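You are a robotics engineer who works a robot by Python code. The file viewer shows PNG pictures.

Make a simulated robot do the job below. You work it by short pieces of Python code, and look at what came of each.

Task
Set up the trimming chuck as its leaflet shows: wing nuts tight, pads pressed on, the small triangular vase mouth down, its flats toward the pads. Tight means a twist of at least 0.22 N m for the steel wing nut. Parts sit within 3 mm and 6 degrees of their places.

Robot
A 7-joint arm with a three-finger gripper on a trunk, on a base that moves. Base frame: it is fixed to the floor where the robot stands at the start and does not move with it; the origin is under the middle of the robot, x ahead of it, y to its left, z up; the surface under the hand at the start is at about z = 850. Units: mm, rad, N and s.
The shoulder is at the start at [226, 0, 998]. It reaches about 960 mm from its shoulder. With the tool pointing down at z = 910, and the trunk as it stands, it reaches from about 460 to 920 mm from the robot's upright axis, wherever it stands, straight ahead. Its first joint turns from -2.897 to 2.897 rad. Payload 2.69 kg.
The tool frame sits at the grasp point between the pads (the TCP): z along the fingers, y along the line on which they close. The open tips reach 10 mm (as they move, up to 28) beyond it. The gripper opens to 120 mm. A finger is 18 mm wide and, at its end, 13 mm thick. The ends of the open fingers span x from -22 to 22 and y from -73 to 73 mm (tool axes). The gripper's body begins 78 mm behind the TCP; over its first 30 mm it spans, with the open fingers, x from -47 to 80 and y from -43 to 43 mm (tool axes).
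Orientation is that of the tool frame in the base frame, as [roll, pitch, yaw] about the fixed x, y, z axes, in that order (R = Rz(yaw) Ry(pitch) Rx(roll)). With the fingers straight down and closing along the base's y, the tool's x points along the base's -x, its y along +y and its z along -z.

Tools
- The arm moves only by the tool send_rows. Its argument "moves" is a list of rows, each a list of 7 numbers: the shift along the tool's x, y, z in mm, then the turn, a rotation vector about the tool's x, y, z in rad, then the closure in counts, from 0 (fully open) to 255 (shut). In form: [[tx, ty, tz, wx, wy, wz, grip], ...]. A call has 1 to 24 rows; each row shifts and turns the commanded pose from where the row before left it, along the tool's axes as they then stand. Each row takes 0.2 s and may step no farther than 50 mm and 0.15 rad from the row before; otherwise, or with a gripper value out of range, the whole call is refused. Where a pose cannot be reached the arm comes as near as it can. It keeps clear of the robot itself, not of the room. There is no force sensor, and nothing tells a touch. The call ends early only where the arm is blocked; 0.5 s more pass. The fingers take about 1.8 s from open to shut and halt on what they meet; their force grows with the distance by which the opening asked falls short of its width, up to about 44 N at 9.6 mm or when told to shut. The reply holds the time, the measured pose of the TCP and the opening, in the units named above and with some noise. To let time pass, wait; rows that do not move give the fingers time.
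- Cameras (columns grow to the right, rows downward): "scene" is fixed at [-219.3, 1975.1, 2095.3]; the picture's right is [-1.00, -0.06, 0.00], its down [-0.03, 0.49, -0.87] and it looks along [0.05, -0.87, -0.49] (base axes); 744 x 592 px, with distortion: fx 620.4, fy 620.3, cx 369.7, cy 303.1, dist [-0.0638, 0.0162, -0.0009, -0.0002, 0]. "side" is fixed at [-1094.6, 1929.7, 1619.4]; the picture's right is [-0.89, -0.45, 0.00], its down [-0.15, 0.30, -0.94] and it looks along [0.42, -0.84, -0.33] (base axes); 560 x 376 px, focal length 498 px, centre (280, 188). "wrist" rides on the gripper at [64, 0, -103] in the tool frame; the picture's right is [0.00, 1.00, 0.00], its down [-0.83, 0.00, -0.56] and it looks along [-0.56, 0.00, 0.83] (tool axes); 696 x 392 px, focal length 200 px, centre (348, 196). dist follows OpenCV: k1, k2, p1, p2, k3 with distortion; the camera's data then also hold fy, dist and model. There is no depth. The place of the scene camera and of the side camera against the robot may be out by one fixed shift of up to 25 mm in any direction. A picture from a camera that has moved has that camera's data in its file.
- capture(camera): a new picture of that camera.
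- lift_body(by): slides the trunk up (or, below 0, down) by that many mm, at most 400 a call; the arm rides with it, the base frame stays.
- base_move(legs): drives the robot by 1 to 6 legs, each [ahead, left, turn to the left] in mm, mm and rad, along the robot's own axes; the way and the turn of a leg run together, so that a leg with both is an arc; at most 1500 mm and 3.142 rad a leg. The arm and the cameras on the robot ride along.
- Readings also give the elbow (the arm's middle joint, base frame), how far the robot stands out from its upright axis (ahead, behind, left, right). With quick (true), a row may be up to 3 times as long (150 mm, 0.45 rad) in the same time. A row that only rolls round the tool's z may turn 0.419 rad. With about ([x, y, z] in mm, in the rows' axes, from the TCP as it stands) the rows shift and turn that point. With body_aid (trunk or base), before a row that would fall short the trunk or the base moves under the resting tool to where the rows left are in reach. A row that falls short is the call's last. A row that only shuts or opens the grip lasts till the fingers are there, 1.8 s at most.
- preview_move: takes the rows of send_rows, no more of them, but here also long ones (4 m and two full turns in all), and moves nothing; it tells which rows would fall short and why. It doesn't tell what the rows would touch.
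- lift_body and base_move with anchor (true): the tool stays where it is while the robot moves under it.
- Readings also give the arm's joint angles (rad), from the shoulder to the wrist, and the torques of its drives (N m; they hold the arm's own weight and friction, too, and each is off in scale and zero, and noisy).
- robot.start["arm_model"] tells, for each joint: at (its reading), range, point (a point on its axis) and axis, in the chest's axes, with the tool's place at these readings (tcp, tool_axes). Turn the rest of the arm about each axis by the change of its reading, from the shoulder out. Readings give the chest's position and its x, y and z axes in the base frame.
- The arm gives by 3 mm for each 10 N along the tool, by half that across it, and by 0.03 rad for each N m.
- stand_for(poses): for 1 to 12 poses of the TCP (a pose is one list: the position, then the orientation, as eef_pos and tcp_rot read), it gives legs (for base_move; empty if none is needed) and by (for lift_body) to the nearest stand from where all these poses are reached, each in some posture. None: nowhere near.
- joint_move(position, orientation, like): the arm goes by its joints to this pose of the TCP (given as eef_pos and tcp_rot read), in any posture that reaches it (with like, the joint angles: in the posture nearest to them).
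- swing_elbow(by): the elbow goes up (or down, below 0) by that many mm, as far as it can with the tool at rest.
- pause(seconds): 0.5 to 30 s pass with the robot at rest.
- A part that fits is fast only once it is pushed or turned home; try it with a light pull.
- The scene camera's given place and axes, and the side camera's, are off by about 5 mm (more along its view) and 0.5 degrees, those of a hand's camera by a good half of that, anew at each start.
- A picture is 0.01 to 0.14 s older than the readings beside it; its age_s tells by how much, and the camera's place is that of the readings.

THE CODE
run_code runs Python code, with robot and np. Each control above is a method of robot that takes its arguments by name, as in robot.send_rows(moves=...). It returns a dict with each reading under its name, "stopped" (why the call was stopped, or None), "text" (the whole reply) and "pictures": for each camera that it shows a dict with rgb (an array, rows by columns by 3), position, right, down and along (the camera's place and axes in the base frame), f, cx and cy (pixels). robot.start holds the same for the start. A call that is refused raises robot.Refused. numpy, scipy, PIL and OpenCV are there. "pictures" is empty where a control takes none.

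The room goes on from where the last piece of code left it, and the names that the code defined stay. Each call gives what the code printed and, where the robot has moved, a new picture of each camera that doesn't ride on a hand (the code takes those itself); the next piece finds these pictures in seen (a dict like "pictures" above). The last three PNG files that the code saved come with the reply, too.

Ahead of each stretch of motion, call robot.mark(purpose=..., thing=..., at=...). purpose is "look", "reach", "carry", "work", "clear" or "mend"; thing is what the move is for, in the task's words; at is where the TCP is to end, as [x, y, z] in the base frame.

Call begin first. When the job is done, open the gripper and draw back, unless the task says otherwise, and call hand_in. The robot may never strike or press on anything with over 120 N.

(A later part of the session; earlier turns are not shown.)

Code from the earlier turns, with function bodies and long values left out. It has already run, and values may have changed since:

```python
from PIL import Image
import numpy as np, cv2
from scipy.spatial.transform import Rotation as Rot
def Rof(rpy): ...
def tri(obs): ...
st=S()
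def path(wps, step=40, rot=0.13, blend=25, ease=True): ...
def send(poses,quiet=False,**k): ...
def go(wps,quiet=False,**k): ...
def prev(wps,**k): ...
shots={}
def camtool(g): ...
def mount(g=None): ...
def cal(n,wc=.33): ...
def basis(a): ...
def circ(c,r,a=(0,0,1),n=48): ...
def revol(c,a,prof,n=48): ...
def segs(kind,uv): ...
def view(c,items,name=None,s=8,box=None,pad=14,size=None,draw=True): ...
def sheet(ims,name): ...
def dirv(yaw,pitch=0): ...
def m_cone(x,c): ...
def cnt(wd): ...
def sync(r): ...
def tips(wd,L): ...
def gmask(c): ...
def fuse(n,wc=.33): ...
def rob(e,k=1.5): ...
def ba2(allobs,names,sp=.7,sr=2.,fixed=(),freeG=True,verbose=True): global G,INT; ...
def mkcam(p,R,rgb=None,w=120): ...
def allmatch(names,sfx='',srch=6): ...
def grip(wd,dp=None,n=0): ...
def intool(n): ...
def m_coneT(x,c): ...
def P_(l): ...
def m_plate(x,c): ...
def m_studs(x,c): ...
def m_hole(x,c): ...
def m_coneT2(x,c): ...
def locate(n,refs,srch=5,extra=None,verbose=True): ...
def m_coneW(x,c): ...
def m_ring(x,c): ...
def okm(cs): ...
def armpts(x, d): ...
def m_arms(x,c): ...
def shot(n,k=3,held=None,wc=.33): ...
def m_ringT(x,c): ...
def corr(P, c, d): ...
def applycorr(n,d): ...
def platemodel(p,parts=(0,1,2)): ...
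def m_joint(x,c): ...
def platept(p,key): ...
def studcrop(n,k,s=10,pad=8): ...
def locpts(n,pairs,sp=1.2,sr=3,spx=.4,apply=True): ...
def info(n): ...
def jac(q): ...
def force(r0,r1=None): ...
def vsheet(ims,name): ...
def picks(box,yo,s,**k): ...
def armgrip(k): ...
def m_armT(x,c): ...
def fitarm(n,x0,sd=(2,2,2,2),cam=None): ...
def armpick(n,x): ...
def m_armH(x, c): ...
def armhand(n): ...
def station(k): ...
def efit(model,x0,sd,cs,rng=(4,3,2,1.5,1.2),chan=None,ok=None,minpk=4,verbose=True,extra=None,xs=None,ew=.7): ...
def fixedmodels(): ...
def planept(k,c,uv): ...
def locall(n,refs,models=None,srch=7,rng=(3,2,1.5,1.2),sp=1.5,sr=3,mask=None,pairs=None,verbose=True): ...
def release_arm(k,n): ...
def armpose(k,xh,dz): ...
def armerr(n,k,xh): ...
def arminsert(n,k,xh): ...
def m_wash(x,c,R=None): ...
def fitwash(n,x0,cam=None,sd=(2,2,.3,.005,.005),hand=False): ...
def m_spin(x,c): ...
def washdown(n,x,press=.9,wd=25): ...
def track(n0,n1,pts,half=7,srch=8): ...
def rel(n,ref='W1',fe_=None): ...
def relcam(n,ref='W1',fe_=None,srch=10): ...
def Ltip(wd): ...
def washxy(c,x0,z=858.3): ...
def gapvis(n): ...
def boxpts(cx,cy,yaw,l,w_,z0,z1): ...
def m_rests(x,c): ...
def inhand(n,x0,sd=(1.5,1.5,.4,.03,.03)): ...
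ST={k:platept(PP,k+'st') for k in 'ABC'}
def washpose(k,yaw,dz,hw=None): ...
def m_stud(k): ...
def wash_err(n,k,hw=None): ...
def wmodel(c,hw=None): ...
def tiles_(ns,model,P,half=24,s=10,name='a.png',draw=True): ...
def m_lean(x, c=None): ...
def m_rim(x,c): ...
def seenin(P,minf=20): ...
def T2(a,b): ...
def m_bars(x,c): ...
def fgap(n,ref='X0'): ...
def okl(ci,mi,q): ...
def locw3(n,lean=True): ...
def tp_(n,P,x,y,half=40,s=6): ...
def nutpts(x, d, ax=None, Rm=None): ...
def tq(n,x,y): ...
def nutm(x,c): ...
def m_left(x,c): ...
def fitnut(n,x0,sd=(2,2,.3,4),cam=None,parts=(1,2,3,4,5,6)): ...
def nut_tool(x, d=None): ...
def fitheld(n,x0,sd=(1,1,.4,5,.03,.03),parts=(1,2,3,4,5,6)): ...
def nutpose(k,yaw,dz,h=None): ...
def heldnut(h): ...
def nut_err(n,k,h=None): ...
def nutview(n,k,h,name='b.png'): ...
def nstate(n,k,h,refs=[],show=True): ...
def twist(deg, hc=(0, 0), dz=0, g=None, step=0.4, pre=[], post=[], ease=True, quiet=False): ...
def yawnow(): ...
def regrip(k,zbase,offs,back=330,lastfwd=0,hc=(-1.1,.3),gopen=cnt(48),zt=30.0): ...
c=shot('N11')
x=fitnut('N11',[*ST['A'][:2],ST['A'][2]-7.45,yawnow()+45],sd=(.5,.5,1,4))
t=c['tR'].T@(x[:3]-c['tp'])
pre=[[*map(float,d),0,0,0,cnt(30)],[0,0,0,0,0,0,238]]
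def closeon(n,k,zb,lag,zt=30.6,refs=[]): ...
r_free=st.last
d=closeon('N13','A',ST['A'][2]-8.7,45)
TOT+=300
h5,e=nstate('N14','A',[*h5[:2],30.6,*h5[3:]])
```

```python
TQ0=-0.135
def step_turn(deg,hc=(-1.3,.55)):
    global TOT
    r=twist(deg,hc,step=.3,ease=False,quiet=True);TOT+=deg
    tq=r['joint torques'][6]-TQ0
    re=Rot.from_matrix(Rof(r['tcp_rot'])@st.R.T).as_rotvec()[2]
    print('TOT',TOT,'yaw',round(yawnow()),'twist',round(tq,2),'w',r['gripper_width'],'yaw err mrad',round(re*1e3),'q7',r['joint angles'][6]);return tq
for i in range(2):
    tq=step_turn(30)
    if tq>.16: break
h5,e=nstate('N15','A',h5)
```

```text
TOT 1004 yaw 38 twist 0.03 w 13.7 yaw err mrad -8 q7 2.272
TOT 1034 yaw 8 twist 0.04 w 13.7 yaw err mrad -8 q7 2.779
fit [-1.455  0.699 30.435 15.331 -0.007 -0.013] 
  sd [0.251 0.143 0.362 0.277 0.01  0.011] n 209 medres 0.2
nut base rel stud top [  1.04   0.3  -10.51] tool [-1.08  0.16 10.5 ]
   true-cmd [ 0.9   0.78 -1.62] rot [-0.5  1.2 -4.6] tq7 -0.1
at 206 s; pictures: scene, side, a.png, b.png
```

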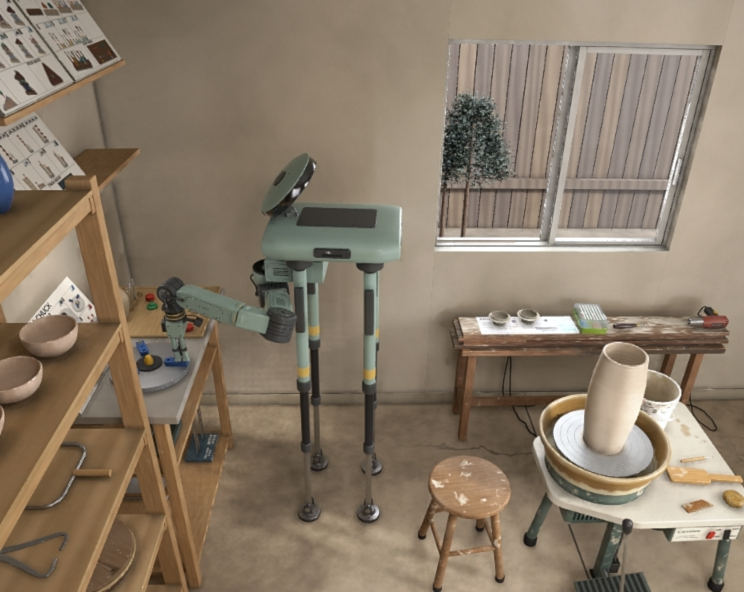

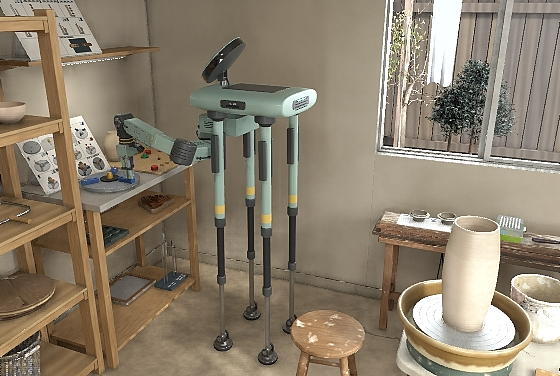

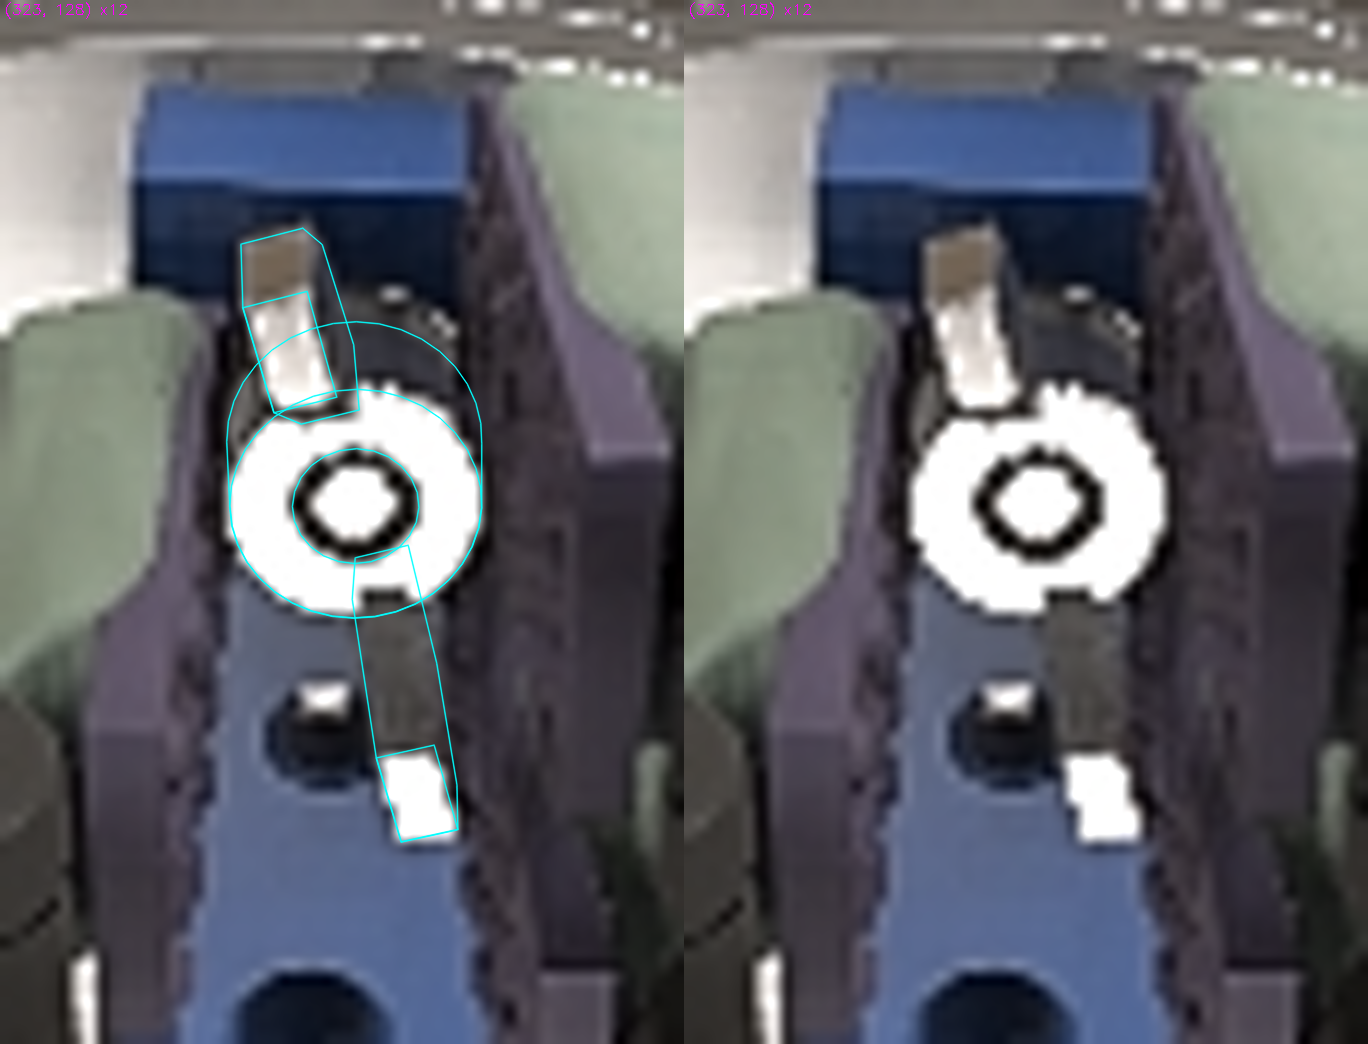

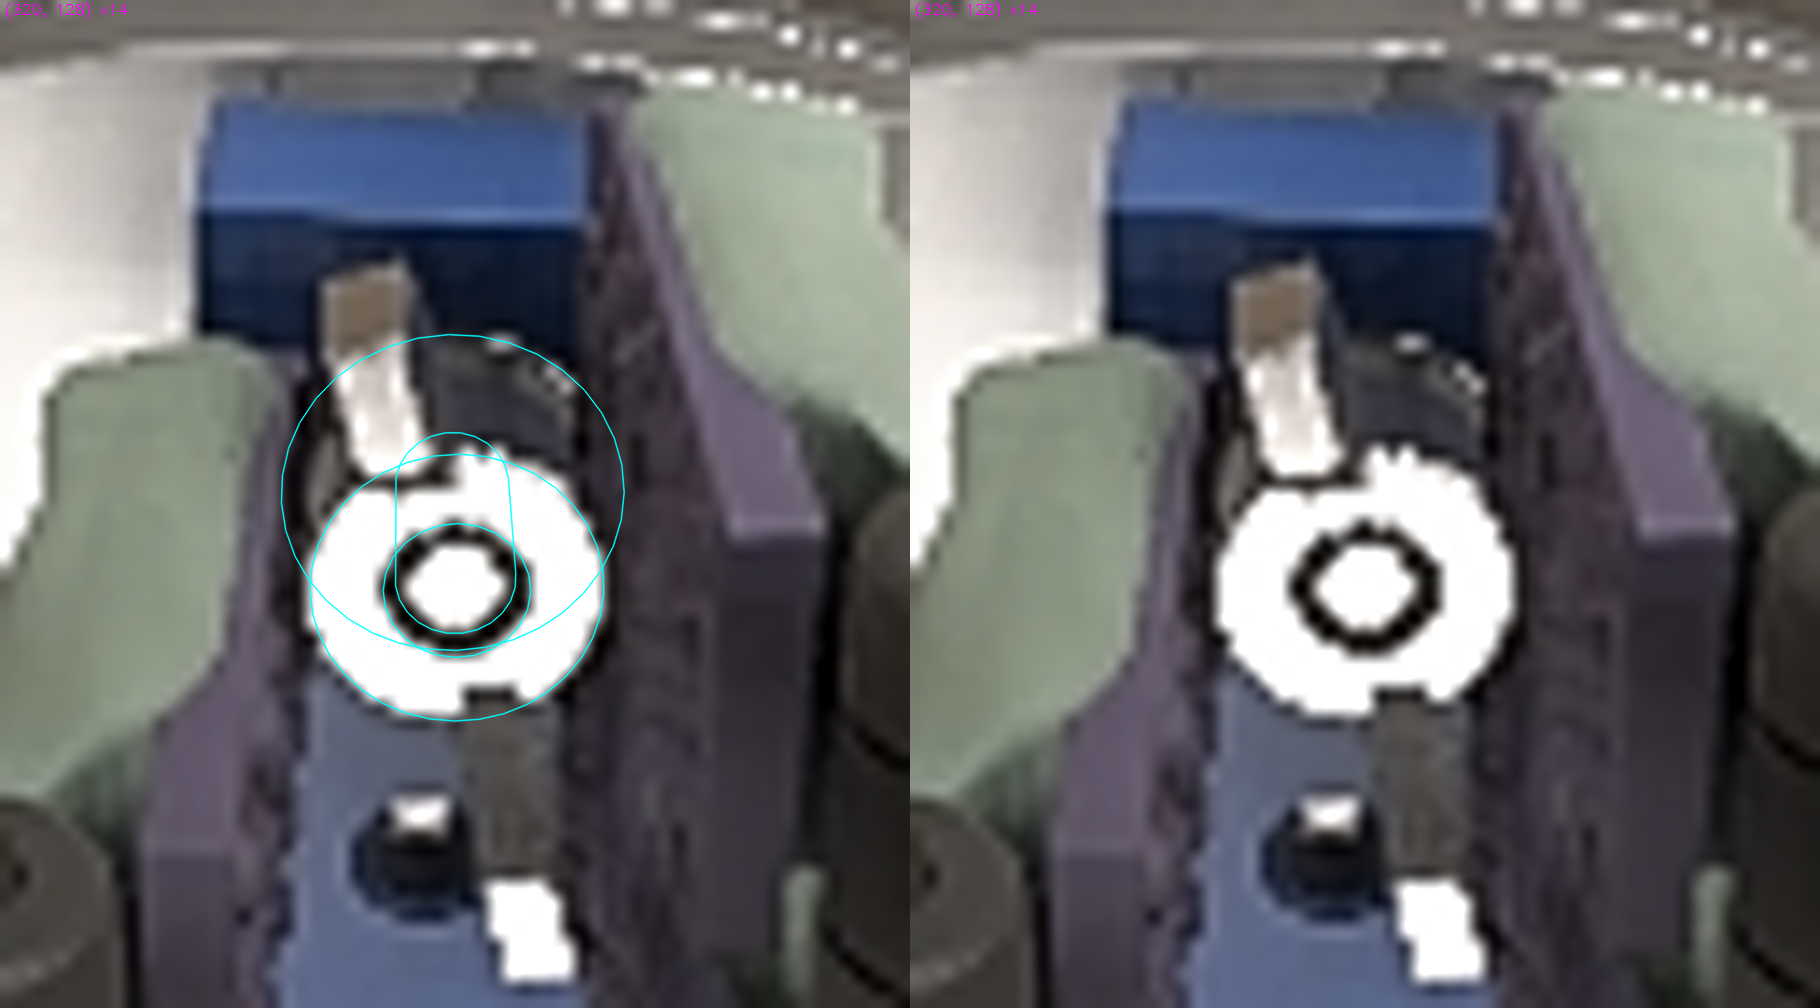

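```python
import inspect
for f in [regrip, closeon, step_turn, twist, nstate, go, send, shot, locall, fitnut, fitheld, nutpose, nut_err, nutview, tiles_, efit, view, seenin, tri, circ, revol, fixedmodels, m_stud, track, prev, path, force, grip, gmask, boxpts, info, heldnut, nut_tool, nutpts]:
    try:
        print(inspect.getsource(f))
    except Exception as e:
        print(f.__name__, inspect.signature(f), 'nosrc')
print(st['p'], st['g'], yawnow(), TOT, TQ0)
print(st['last']['text'])
```

```text
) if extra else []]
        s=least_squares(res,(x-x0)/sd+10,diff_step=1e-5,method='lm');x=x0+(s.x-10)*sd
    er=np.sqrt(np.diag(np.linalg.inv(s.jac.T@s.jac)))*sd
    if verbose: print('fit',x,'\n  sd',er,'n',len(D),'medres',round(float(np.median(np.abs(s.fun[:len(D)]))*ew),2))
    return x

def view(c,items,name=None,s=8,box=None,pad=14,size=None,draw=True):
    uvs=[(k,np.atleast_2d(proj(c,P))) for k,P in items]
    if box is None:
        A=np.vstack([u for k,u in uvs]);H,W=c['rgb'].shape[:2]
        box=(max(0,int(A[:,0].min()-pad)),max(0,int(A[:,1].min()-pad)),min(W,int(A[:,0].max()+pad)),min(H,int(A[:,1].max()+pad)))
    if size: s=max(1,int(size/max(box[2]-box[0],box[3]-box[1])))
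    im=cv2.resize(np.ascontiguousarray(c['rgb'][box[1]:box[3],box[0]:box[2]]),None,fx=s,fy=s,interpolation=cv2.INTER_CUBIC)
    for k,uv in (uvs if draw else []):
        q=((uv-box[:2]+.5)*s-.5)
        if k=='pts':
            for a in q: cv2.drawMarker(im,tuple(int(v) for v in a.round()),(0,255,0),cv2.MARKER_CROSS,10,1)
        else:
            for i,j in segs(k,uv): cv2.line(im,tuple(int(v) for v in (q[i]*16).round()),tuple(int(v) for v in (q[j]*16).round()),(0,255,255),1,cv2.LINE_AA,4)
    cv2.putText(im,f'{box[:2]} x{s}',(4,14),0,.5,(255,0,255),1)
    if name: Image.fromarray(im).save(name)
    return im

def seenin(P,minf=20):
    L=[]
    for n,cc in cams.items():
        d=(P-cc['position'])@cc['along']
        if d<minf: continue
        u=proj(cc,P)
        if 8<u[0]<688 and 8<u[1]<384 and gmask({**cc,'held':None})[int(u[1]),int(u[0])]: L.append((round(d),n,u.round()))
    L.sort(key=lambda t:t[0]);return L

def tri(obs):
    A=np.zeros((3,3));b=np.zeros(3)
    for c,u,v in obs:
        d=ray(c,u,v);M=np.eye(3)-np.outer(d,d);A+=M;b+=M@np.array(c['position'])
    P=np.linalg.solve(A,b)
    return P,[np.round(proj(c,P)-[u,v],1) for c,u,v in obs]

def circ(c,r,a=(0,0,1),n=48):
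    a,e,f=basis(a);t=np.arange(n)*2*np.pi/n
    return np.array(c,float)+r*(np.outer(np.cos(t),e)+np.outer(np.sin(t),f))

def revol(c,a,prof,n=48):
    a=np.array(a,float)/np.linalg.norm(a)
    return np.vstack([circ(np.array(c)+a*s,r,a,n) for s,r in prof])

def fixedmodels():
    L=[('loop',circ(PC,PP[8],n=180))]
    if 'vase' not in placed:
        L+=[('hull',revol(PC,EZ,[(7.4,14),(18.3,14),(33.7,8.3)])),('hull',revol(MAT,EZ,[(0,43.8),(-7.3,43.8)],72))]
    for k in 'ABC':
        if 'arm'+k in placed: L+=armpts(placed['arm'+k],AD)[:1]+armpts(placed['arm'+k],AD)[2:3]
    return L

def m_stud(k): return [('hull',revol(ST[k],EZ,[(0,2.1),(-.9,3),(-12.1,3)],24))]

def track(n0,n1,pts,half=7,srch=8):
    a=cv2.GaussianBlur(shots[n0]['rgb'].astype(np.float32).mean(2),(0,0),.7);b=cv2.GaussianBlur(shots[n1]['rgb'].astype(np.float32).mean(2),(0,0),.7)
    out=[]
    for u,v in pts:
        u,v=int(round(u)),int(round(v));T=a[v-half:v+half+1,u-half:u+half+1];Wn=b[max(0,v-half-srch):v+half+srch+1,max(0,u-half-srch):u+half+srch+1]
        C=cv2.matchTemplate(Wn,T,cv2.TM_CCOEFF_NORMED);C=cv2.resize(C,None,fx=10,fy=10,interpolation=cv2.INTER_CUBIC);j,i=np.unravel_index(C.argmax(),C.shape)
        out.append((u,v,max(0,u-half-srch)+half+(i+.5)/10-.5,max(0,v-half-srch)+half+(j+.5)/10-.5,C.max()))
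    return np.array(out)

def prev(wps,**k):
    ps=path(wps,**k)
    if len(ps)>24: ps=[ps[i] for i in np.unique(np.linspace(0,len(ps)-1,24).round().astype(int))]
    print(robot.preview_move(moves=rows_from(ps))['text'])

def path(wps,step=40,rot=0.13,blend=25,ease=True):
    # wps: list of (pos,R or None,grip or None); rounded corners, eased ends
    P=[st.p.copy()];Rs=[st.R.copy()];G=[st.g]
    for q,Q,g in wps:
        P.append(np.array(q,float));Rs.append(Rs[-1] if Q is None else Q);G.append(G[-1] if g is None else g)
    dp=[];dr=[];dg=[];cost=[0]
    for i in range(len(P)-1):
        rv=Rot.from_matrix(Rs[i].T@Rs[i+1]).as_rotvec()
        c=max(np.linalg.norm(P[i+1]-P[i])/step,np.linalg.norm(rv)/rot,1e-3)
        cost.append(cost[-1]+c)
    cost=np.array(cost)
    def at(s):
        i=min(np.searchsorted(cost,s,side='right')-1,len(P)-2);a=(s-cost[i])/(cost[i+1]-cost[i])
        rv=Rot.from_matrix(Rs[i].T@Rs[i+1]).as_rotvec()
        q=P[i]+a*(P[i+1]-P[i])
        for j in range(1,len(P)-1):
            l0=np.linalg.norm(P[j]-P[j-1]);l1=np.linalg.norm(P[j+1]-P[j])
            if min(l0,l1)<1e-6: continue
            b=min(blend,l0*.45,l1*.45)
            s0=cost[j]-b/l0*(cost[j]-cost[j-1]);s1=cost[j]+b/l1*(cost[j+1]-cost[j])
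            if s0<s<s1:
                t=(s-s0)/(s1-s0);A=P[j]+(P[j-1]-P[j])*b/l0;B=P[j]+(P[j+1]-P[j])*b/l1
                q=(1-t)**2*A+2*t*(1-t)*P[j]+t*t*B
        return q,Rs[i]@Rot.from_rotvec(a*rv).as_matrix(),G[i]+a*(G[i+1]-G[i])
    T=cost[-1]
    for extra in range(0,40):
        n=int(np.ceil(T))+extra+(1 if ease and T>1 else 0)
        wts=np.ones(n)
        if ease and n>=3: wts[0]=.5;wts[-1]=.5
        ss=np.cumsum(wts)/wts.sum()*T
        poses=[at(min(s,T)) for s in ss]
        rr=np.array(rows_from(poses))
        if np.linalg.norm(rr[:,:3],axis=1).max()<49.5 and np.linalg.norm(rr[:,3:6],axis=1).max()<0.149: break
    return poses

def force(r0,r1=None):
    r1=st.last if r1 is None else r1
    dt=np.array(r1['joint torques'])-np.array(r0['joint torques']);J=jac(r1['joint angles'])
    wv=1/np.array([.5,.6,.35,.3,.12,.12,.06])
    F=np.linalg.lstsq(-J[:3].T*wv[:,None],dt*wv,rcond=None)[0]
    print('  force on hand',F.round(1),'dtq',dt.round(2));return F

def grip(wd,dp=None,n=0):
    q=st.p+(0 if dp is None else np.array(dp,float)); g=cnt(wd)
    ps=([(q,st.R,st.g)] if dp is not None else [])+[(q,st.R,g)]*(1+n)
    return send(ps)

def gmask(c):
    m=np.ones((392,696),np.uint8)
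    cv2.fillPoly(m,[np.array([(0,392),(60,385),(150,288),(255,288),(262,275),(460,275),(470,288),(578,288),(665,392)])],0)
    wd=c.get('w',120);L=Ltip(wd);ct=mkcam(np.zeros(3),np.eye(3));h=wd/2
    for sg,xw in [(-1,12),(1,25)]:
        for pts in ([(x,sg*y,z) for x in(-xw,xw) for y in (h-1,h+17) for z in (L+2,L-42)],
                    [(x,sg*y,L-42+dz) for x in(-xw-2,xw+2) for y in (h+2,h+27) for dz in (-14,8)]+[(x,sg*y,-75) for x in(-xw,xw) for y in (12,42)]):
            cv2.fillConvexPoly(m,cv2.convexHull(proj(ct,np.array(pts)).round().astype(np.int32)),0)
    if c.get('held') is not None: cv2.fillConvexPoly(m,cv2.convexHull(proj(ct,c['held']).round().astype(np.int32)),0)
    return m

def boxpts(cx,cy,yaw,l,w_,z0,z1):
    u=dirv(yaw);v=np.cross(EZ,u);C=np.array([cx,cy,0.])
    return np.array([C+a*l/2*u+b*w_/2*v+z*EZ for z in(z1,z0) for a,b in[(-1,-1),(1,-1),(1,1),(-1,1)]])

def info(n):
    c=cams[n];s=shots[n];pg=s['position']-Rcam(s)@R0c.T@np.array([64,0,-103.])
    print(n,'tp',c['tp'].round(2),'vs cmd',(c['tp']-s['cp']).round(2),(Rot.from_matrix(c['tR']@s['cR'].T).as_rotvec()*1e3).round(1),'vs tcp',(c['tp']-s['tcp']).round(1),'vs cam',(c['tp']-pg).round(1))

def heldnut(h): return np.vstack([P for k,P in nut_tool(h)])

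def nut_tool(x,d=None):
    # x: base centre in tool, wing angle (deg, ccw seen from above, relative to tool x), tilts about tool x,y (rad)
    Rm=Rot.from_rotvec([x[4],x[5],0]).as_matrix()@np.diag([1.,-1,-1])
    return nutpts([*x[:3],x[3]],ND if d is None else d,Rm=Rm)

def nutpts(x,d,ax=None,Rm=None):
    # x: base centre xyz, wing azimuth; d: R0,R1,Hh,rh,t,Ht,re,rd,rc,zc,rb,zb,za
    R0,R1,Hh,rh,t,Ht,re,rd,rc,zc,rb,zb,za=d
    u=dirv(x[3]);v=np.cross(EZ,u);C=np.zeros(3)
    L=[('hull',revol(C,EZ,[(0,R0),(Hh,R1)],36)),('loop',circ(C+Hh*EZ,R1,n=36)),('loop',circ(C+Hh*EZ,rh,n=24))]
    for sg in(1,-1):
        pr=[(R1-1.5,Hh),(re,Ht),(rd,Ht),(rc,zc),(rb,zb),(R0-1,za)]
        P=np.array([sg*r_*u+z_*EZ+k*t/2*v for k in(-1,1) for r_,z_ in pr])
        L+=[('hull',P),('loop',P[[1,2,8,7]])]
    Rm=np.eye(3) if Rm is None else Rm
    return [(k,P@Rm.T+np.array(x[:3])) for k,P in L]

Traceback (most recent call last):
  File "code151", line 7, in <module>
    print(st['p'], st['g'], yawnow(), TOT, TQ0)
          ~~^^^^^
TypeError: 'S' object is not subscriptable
at 206 s; pictures: none, as the robot has not moved
```

```python
print(st.p, st.g, yawnow(), TOT, TQ0)
print(st.last['text'])
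```

```text
[483.313 293.035 921.354] 238 8.000000000000039 1034 -0.135
clock: 206.5
eef_pos: [483.6, 294.7, 921.2]
tcp_rot: [-3.142, 0.0, -3.01]
gripper_width: 13.7
joint angles: [-1.923, 1.744, 1.229, 2.089, 1.244, 1.775, 2.779]
joint torques: [0.96, 11.85, -8.08, -4.32, 0.15, 0.3, -0.1]
elbow: [136.5, 343.3, 1072.6]
joints allow a turn about the tool's z of: [0.175, -1.396]
trunk travel left (down, up): [-575.0, 38.0]
robot x, y, heading: [-1.7, 0.5, 0.001]
stands out: [533.0, 306.0, 409.0, 306.0]
chest position: [125.6, 0.5, 999.3]
chest axes: [[1.0, -0.0001, 0.0001], [0.0001, 1.0, 0.0001], [-0.0001, -0.0001, 1.0]]
at 206 s; pictures: none, as the robot has not moved
```

```python
robot.mark(purpose='work',thing='wing nut',at=[float(v) for v in st.p])
zb=ST['A'][2]-10.4
r=regrip('A',zb,np.array([1.0,1.3,-1.6]),back=180,hc=(-1.1,.5),zt=30.8)
d=closeon('nA9','A',zb,15);print(d)
```

```text
t 209.2 pos [483.9, 295.4, 923.1] err [-0.599  1.658  1.294] rot err [ 0.  1. -4.] w 48.0 stop None
   q [-1.974, 1.913, 1.312, 2.082, 1.147, 1.618, -0.298] tq [0.05, 11.82, -8.58, -5.73, -0.1, 0.16, -0.24] elbow [126.9, 322.0, 1124.3]
fit [483.709 294.172 889.759 202.86 ] 
  sd [0.143 0.062 0.273 0.267] n 242 medres 0.29
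nut in tool [-2.08  0.04 31.76]
lag 14.9 depth -10.05 true-cmd [ 1.27  0.77 -0.29]
[-0.8775529001648659, -0.4153151370270328, 1.1579338571998186]
at 209 s; pictures: scene, side, b.png
```

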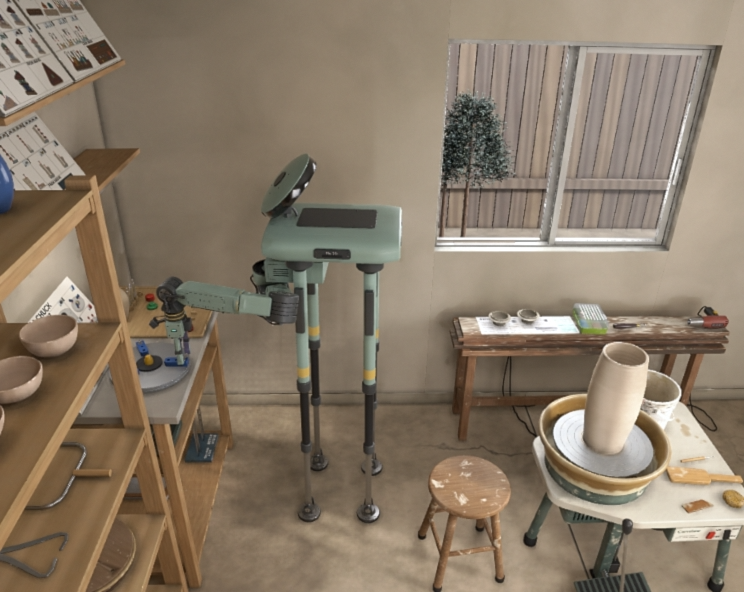

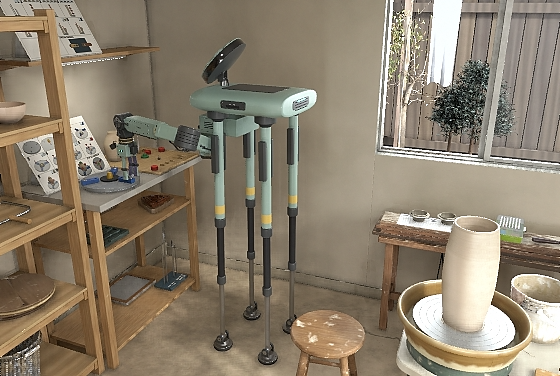

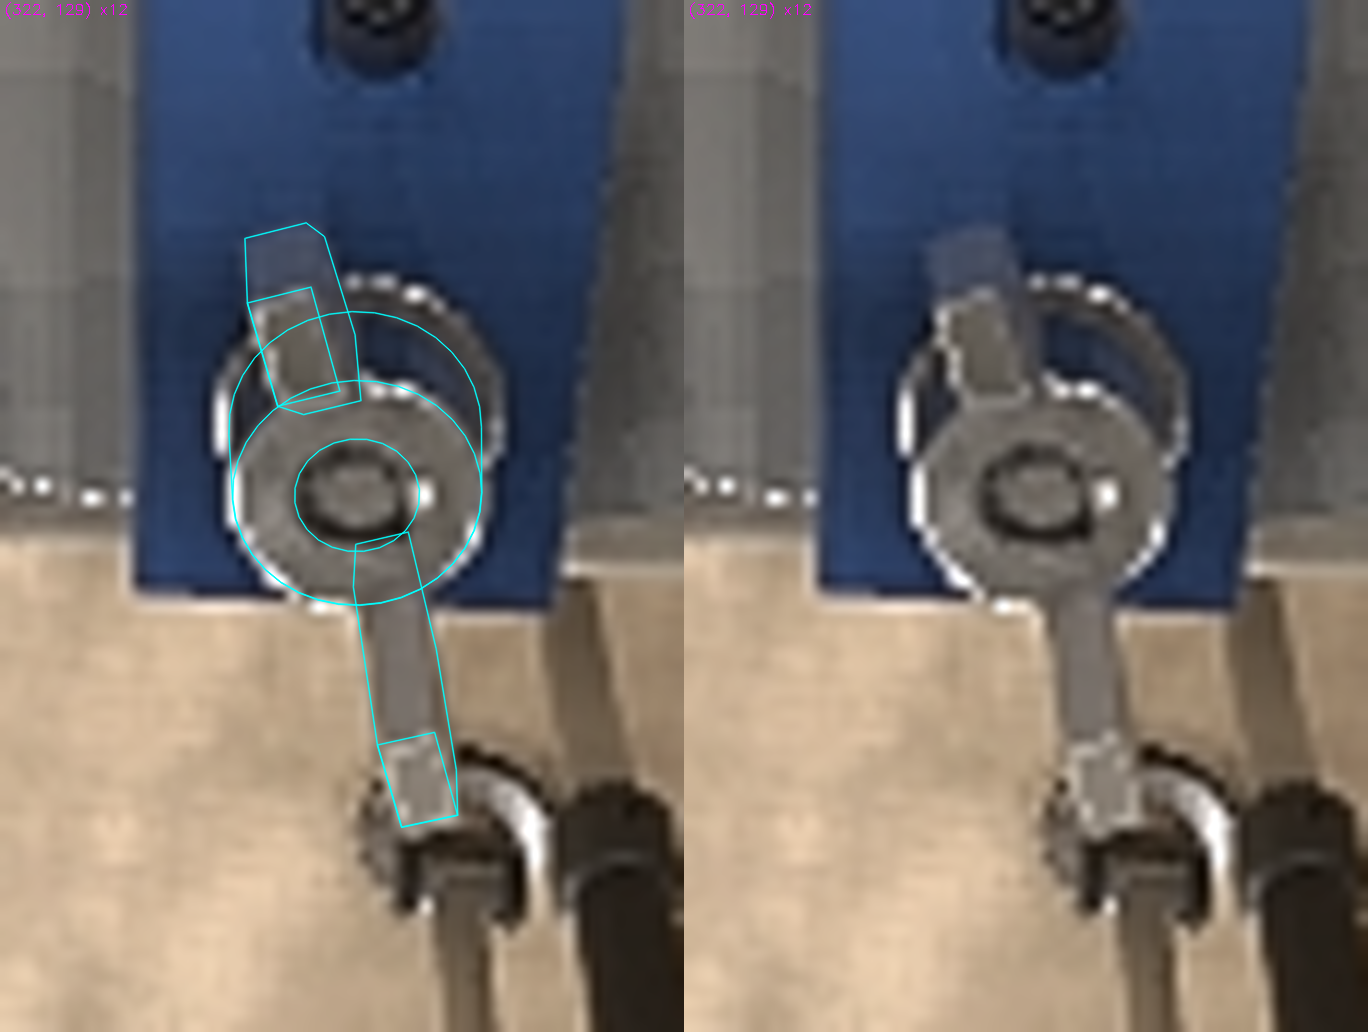

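```python
r=twist(0.01,(-1.1,.5),g=238,pre=[[*d,0,0,0,cnt(30)],[0,0,0,0,0,0,238]])
for i in range(6):
    tq=step_turn(25)
    if tq>.16: break
h6,e=nstate('nA10','A',h5)
```

```text
t 210.5 pos [485.7, 295.2, 920.9] err [2.128 1.169 0.252] rot err [ 1.  2. -0.] w 14.3 stop None
   q [-1.974, 1.913, 1.318, 2.086, 1.15, 1.614, -0.302] tq [0.51, 12.2, -8.7, -5.28, -0.1, 0.09, -0.19] elbow [123.6, 324.7, 1124.8]
TOT 1059 yaw 163 twist -0.04 w 14.3 yaw err mrad -1 q7 0.103
TOT 1084 yaw 138 twist 0.1 w 14.3 yaw err mrad -4 q7 0.52
TOT 1109 yaw 113 twist 0.15 w 14.3 yaw err mrad -7 q7 0.96
TOT 1134 yaw 88 twist 0.07 w 14.3 yaw err mrad -6 q7 1.391
TOT 1159 yaw 63 twist 0.06 w 14.3 yaw err mrad -7 q7 1.829
TOT 1184 yaw 38 twist 0.07 w 14.3 yaw err mrad -12 q7 2.271
fit [-2.512  0.568 30.163 15.431 -0.002 -0.013] 
  sd [0.267 0.141 0.377 0.308 0.01  0.013] n 212 medres 0.26
nut base rel stud top [  0.78   1.07 -10.76] tool [-1.25  0.37 10.76]
   true-cmd [ 1.9   1.37 -1.44] rot [ 1.1 -1.5 -2.1] tq7 -0.07
at 215 s; pictures: scene, side, a.png, b.png
```

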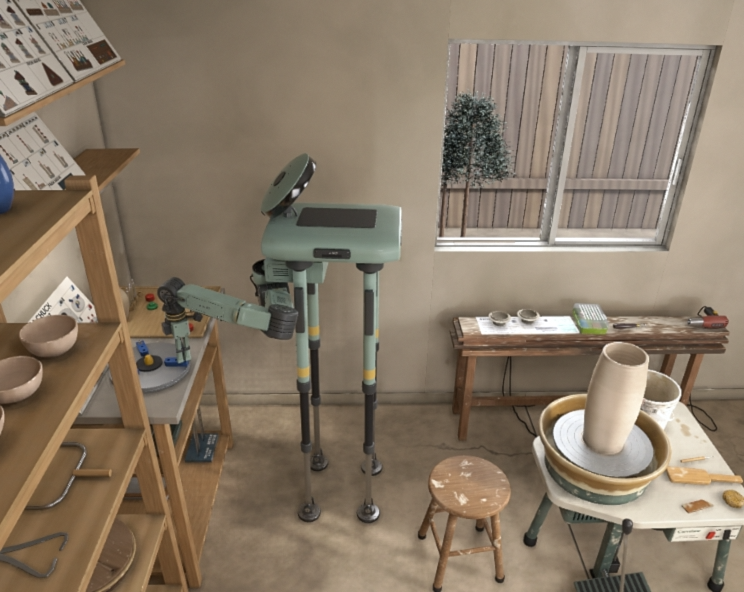

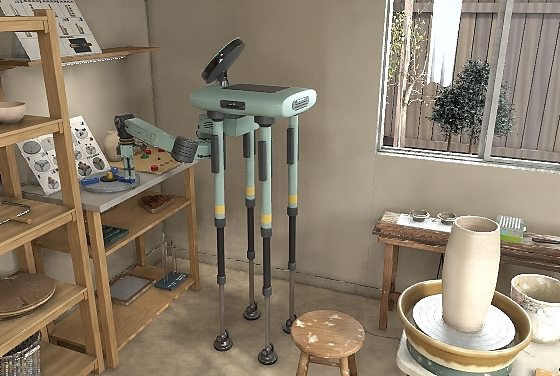

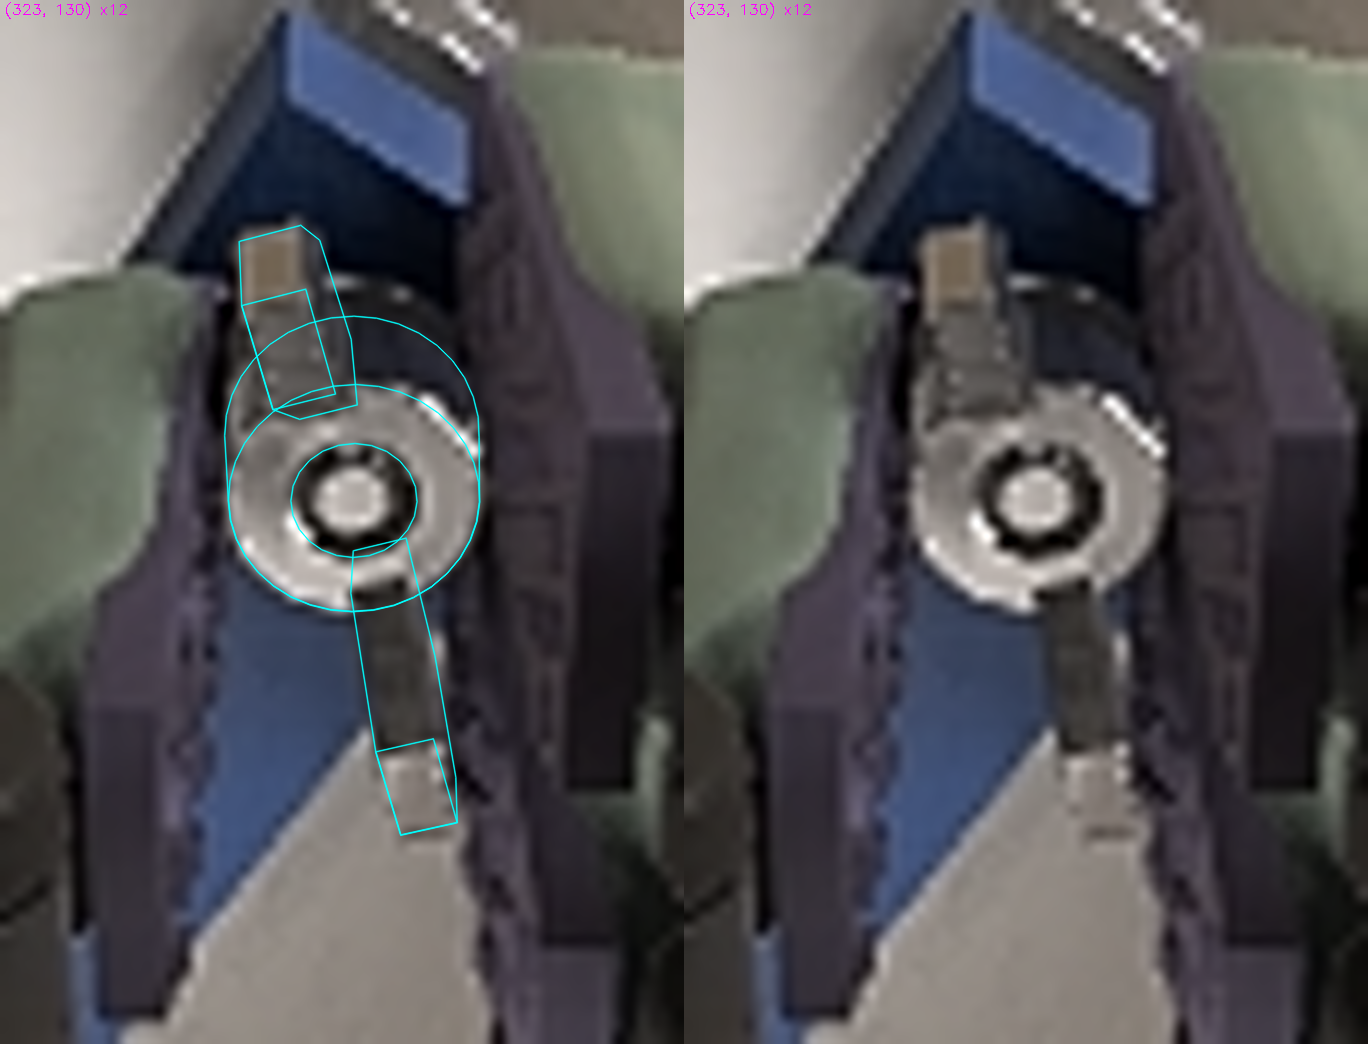

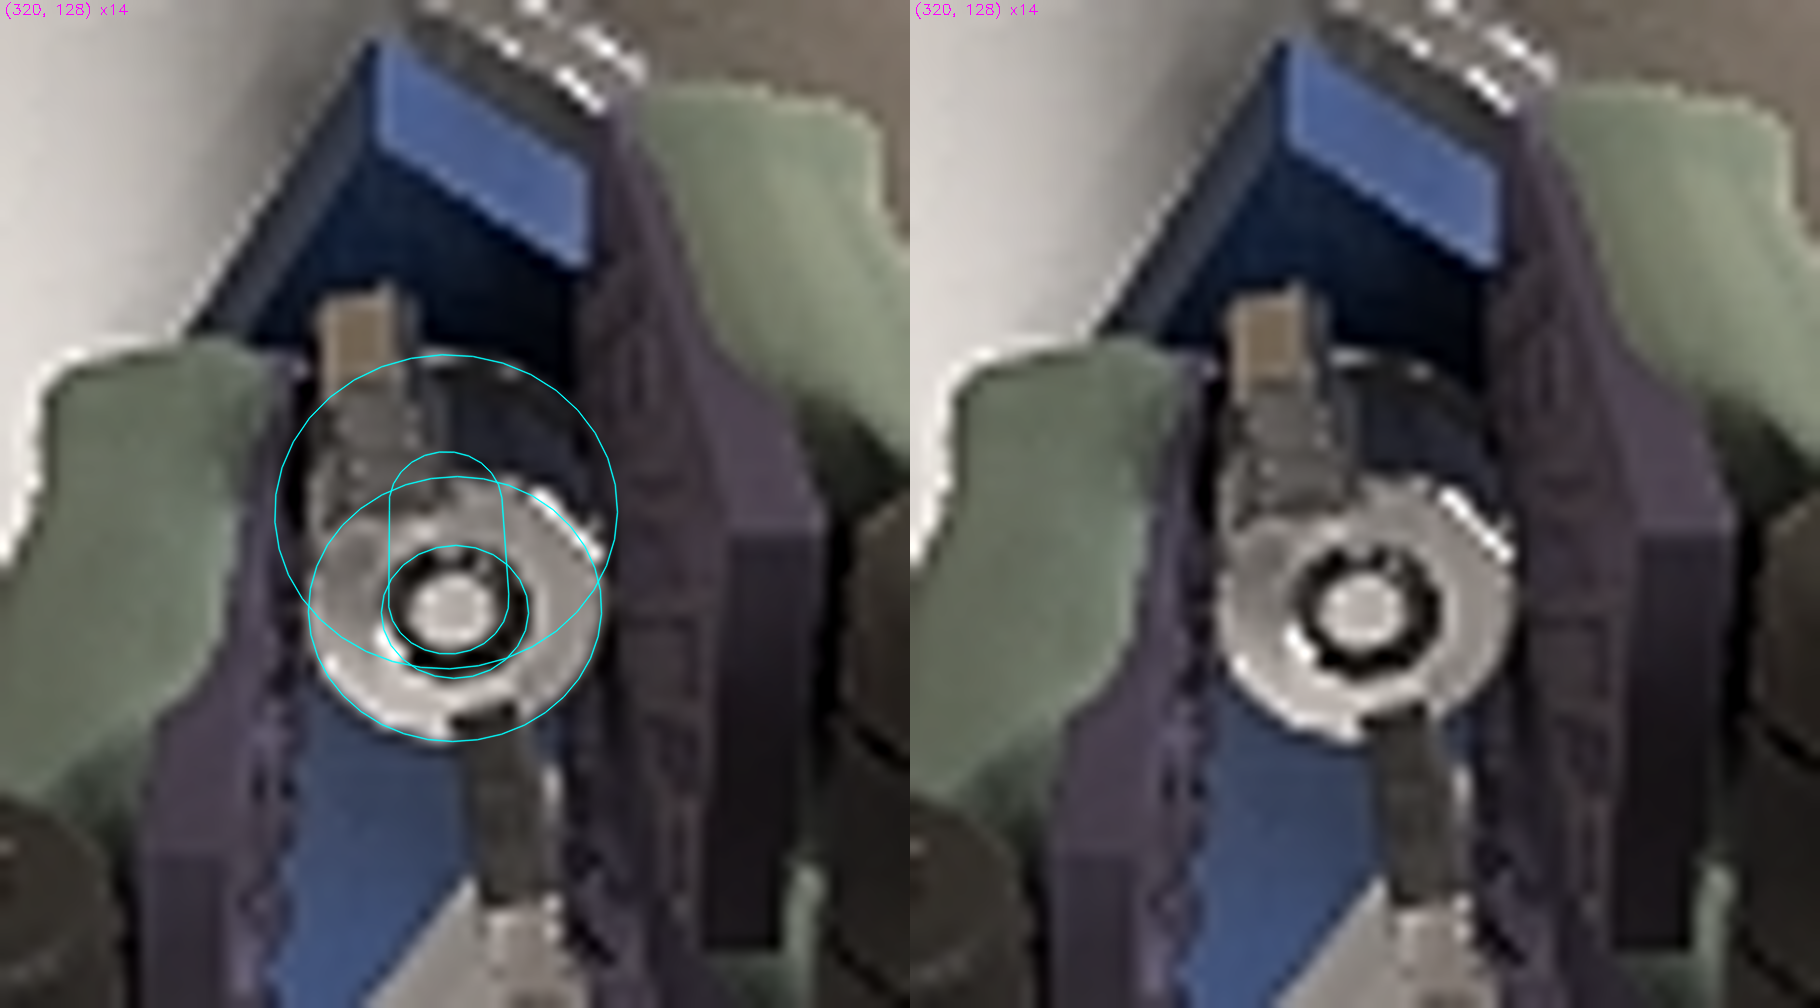

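```python
tq=step_turn(30,hc=(-2.,.55))
print([robot.capture(camera='wrist').get('joint torques') for i in range(3)])
```

```text
TOT 1214 yaw 8 twist 0.08 w 14.3 yaw err mrad -8 q7 2.786
[None, None, None]
at 216 s; pictures: scene, side
```

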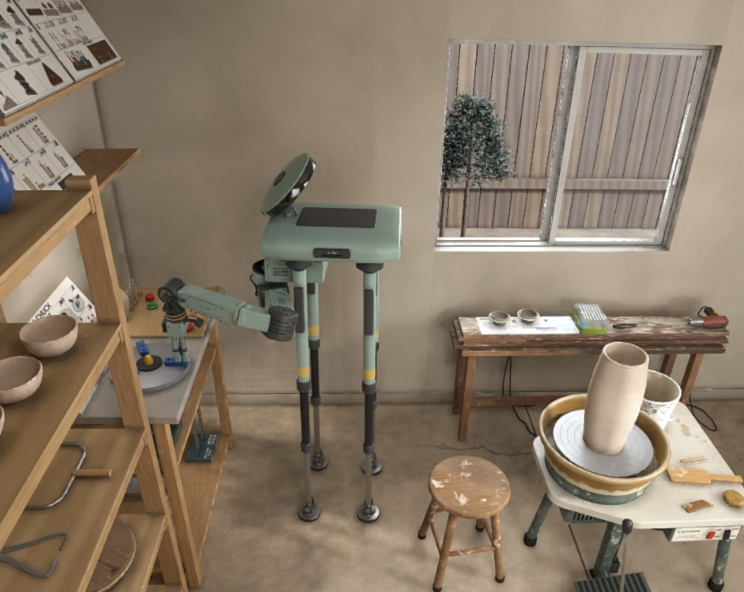

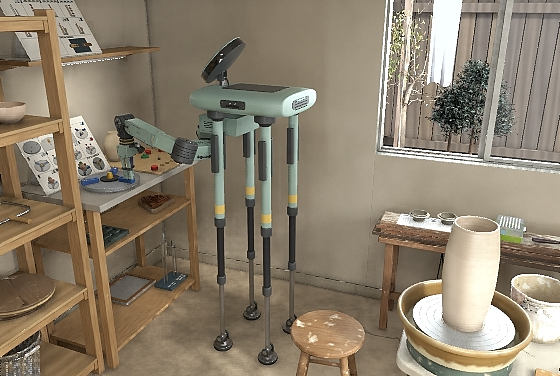

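```python
h7,e=nstate('nA11','A',h6,show=False)
print(list(shots)[-16:])
ns=list(shots)[-14:]
ims=[]
for n in ns:
    a=cv2.resize(np.ascontiguousarray(shots[n]['rgb'][140:190,328:376]),None,fx=8,fy=8,interpolation=cv2.INTER_CUBIC)
    cv2.putText(a,n,(4,24),0,.8,(255,0,255),2);ims.append(a)
while len(ims)%5: ims.append(ims[0]*0)
Image.fromarray(np.vstack([np.hstack(ims[i:i+5]) for i in range(0,len(ims),5)])).save('b.png')
```

```text
fit [-2.481  0.652 29.967 15.391 -0.011 -0.01 ] 
  sd [0.254 0.14  0.365 0.275 0.009 0.01 ] n 217 medres 0.2
nut base rel stud top [  1.47   0.74 -11.39] tool [-1.5   0.56 11.4 ]
   true-cmd [ 2.42  1.29 -2.28] rot [-1.5 -5.  -3.3] tq7 -0.06
['N3', 'N4', 'N5', 'N6', 'N7', 'N8', 'N9', 'N10', 'N11', 'N12', 'N13', 'N14', 'N15', 'nA9', 'nA10', 'nA11']
at 216 s; pictures: a.png, b.png
```

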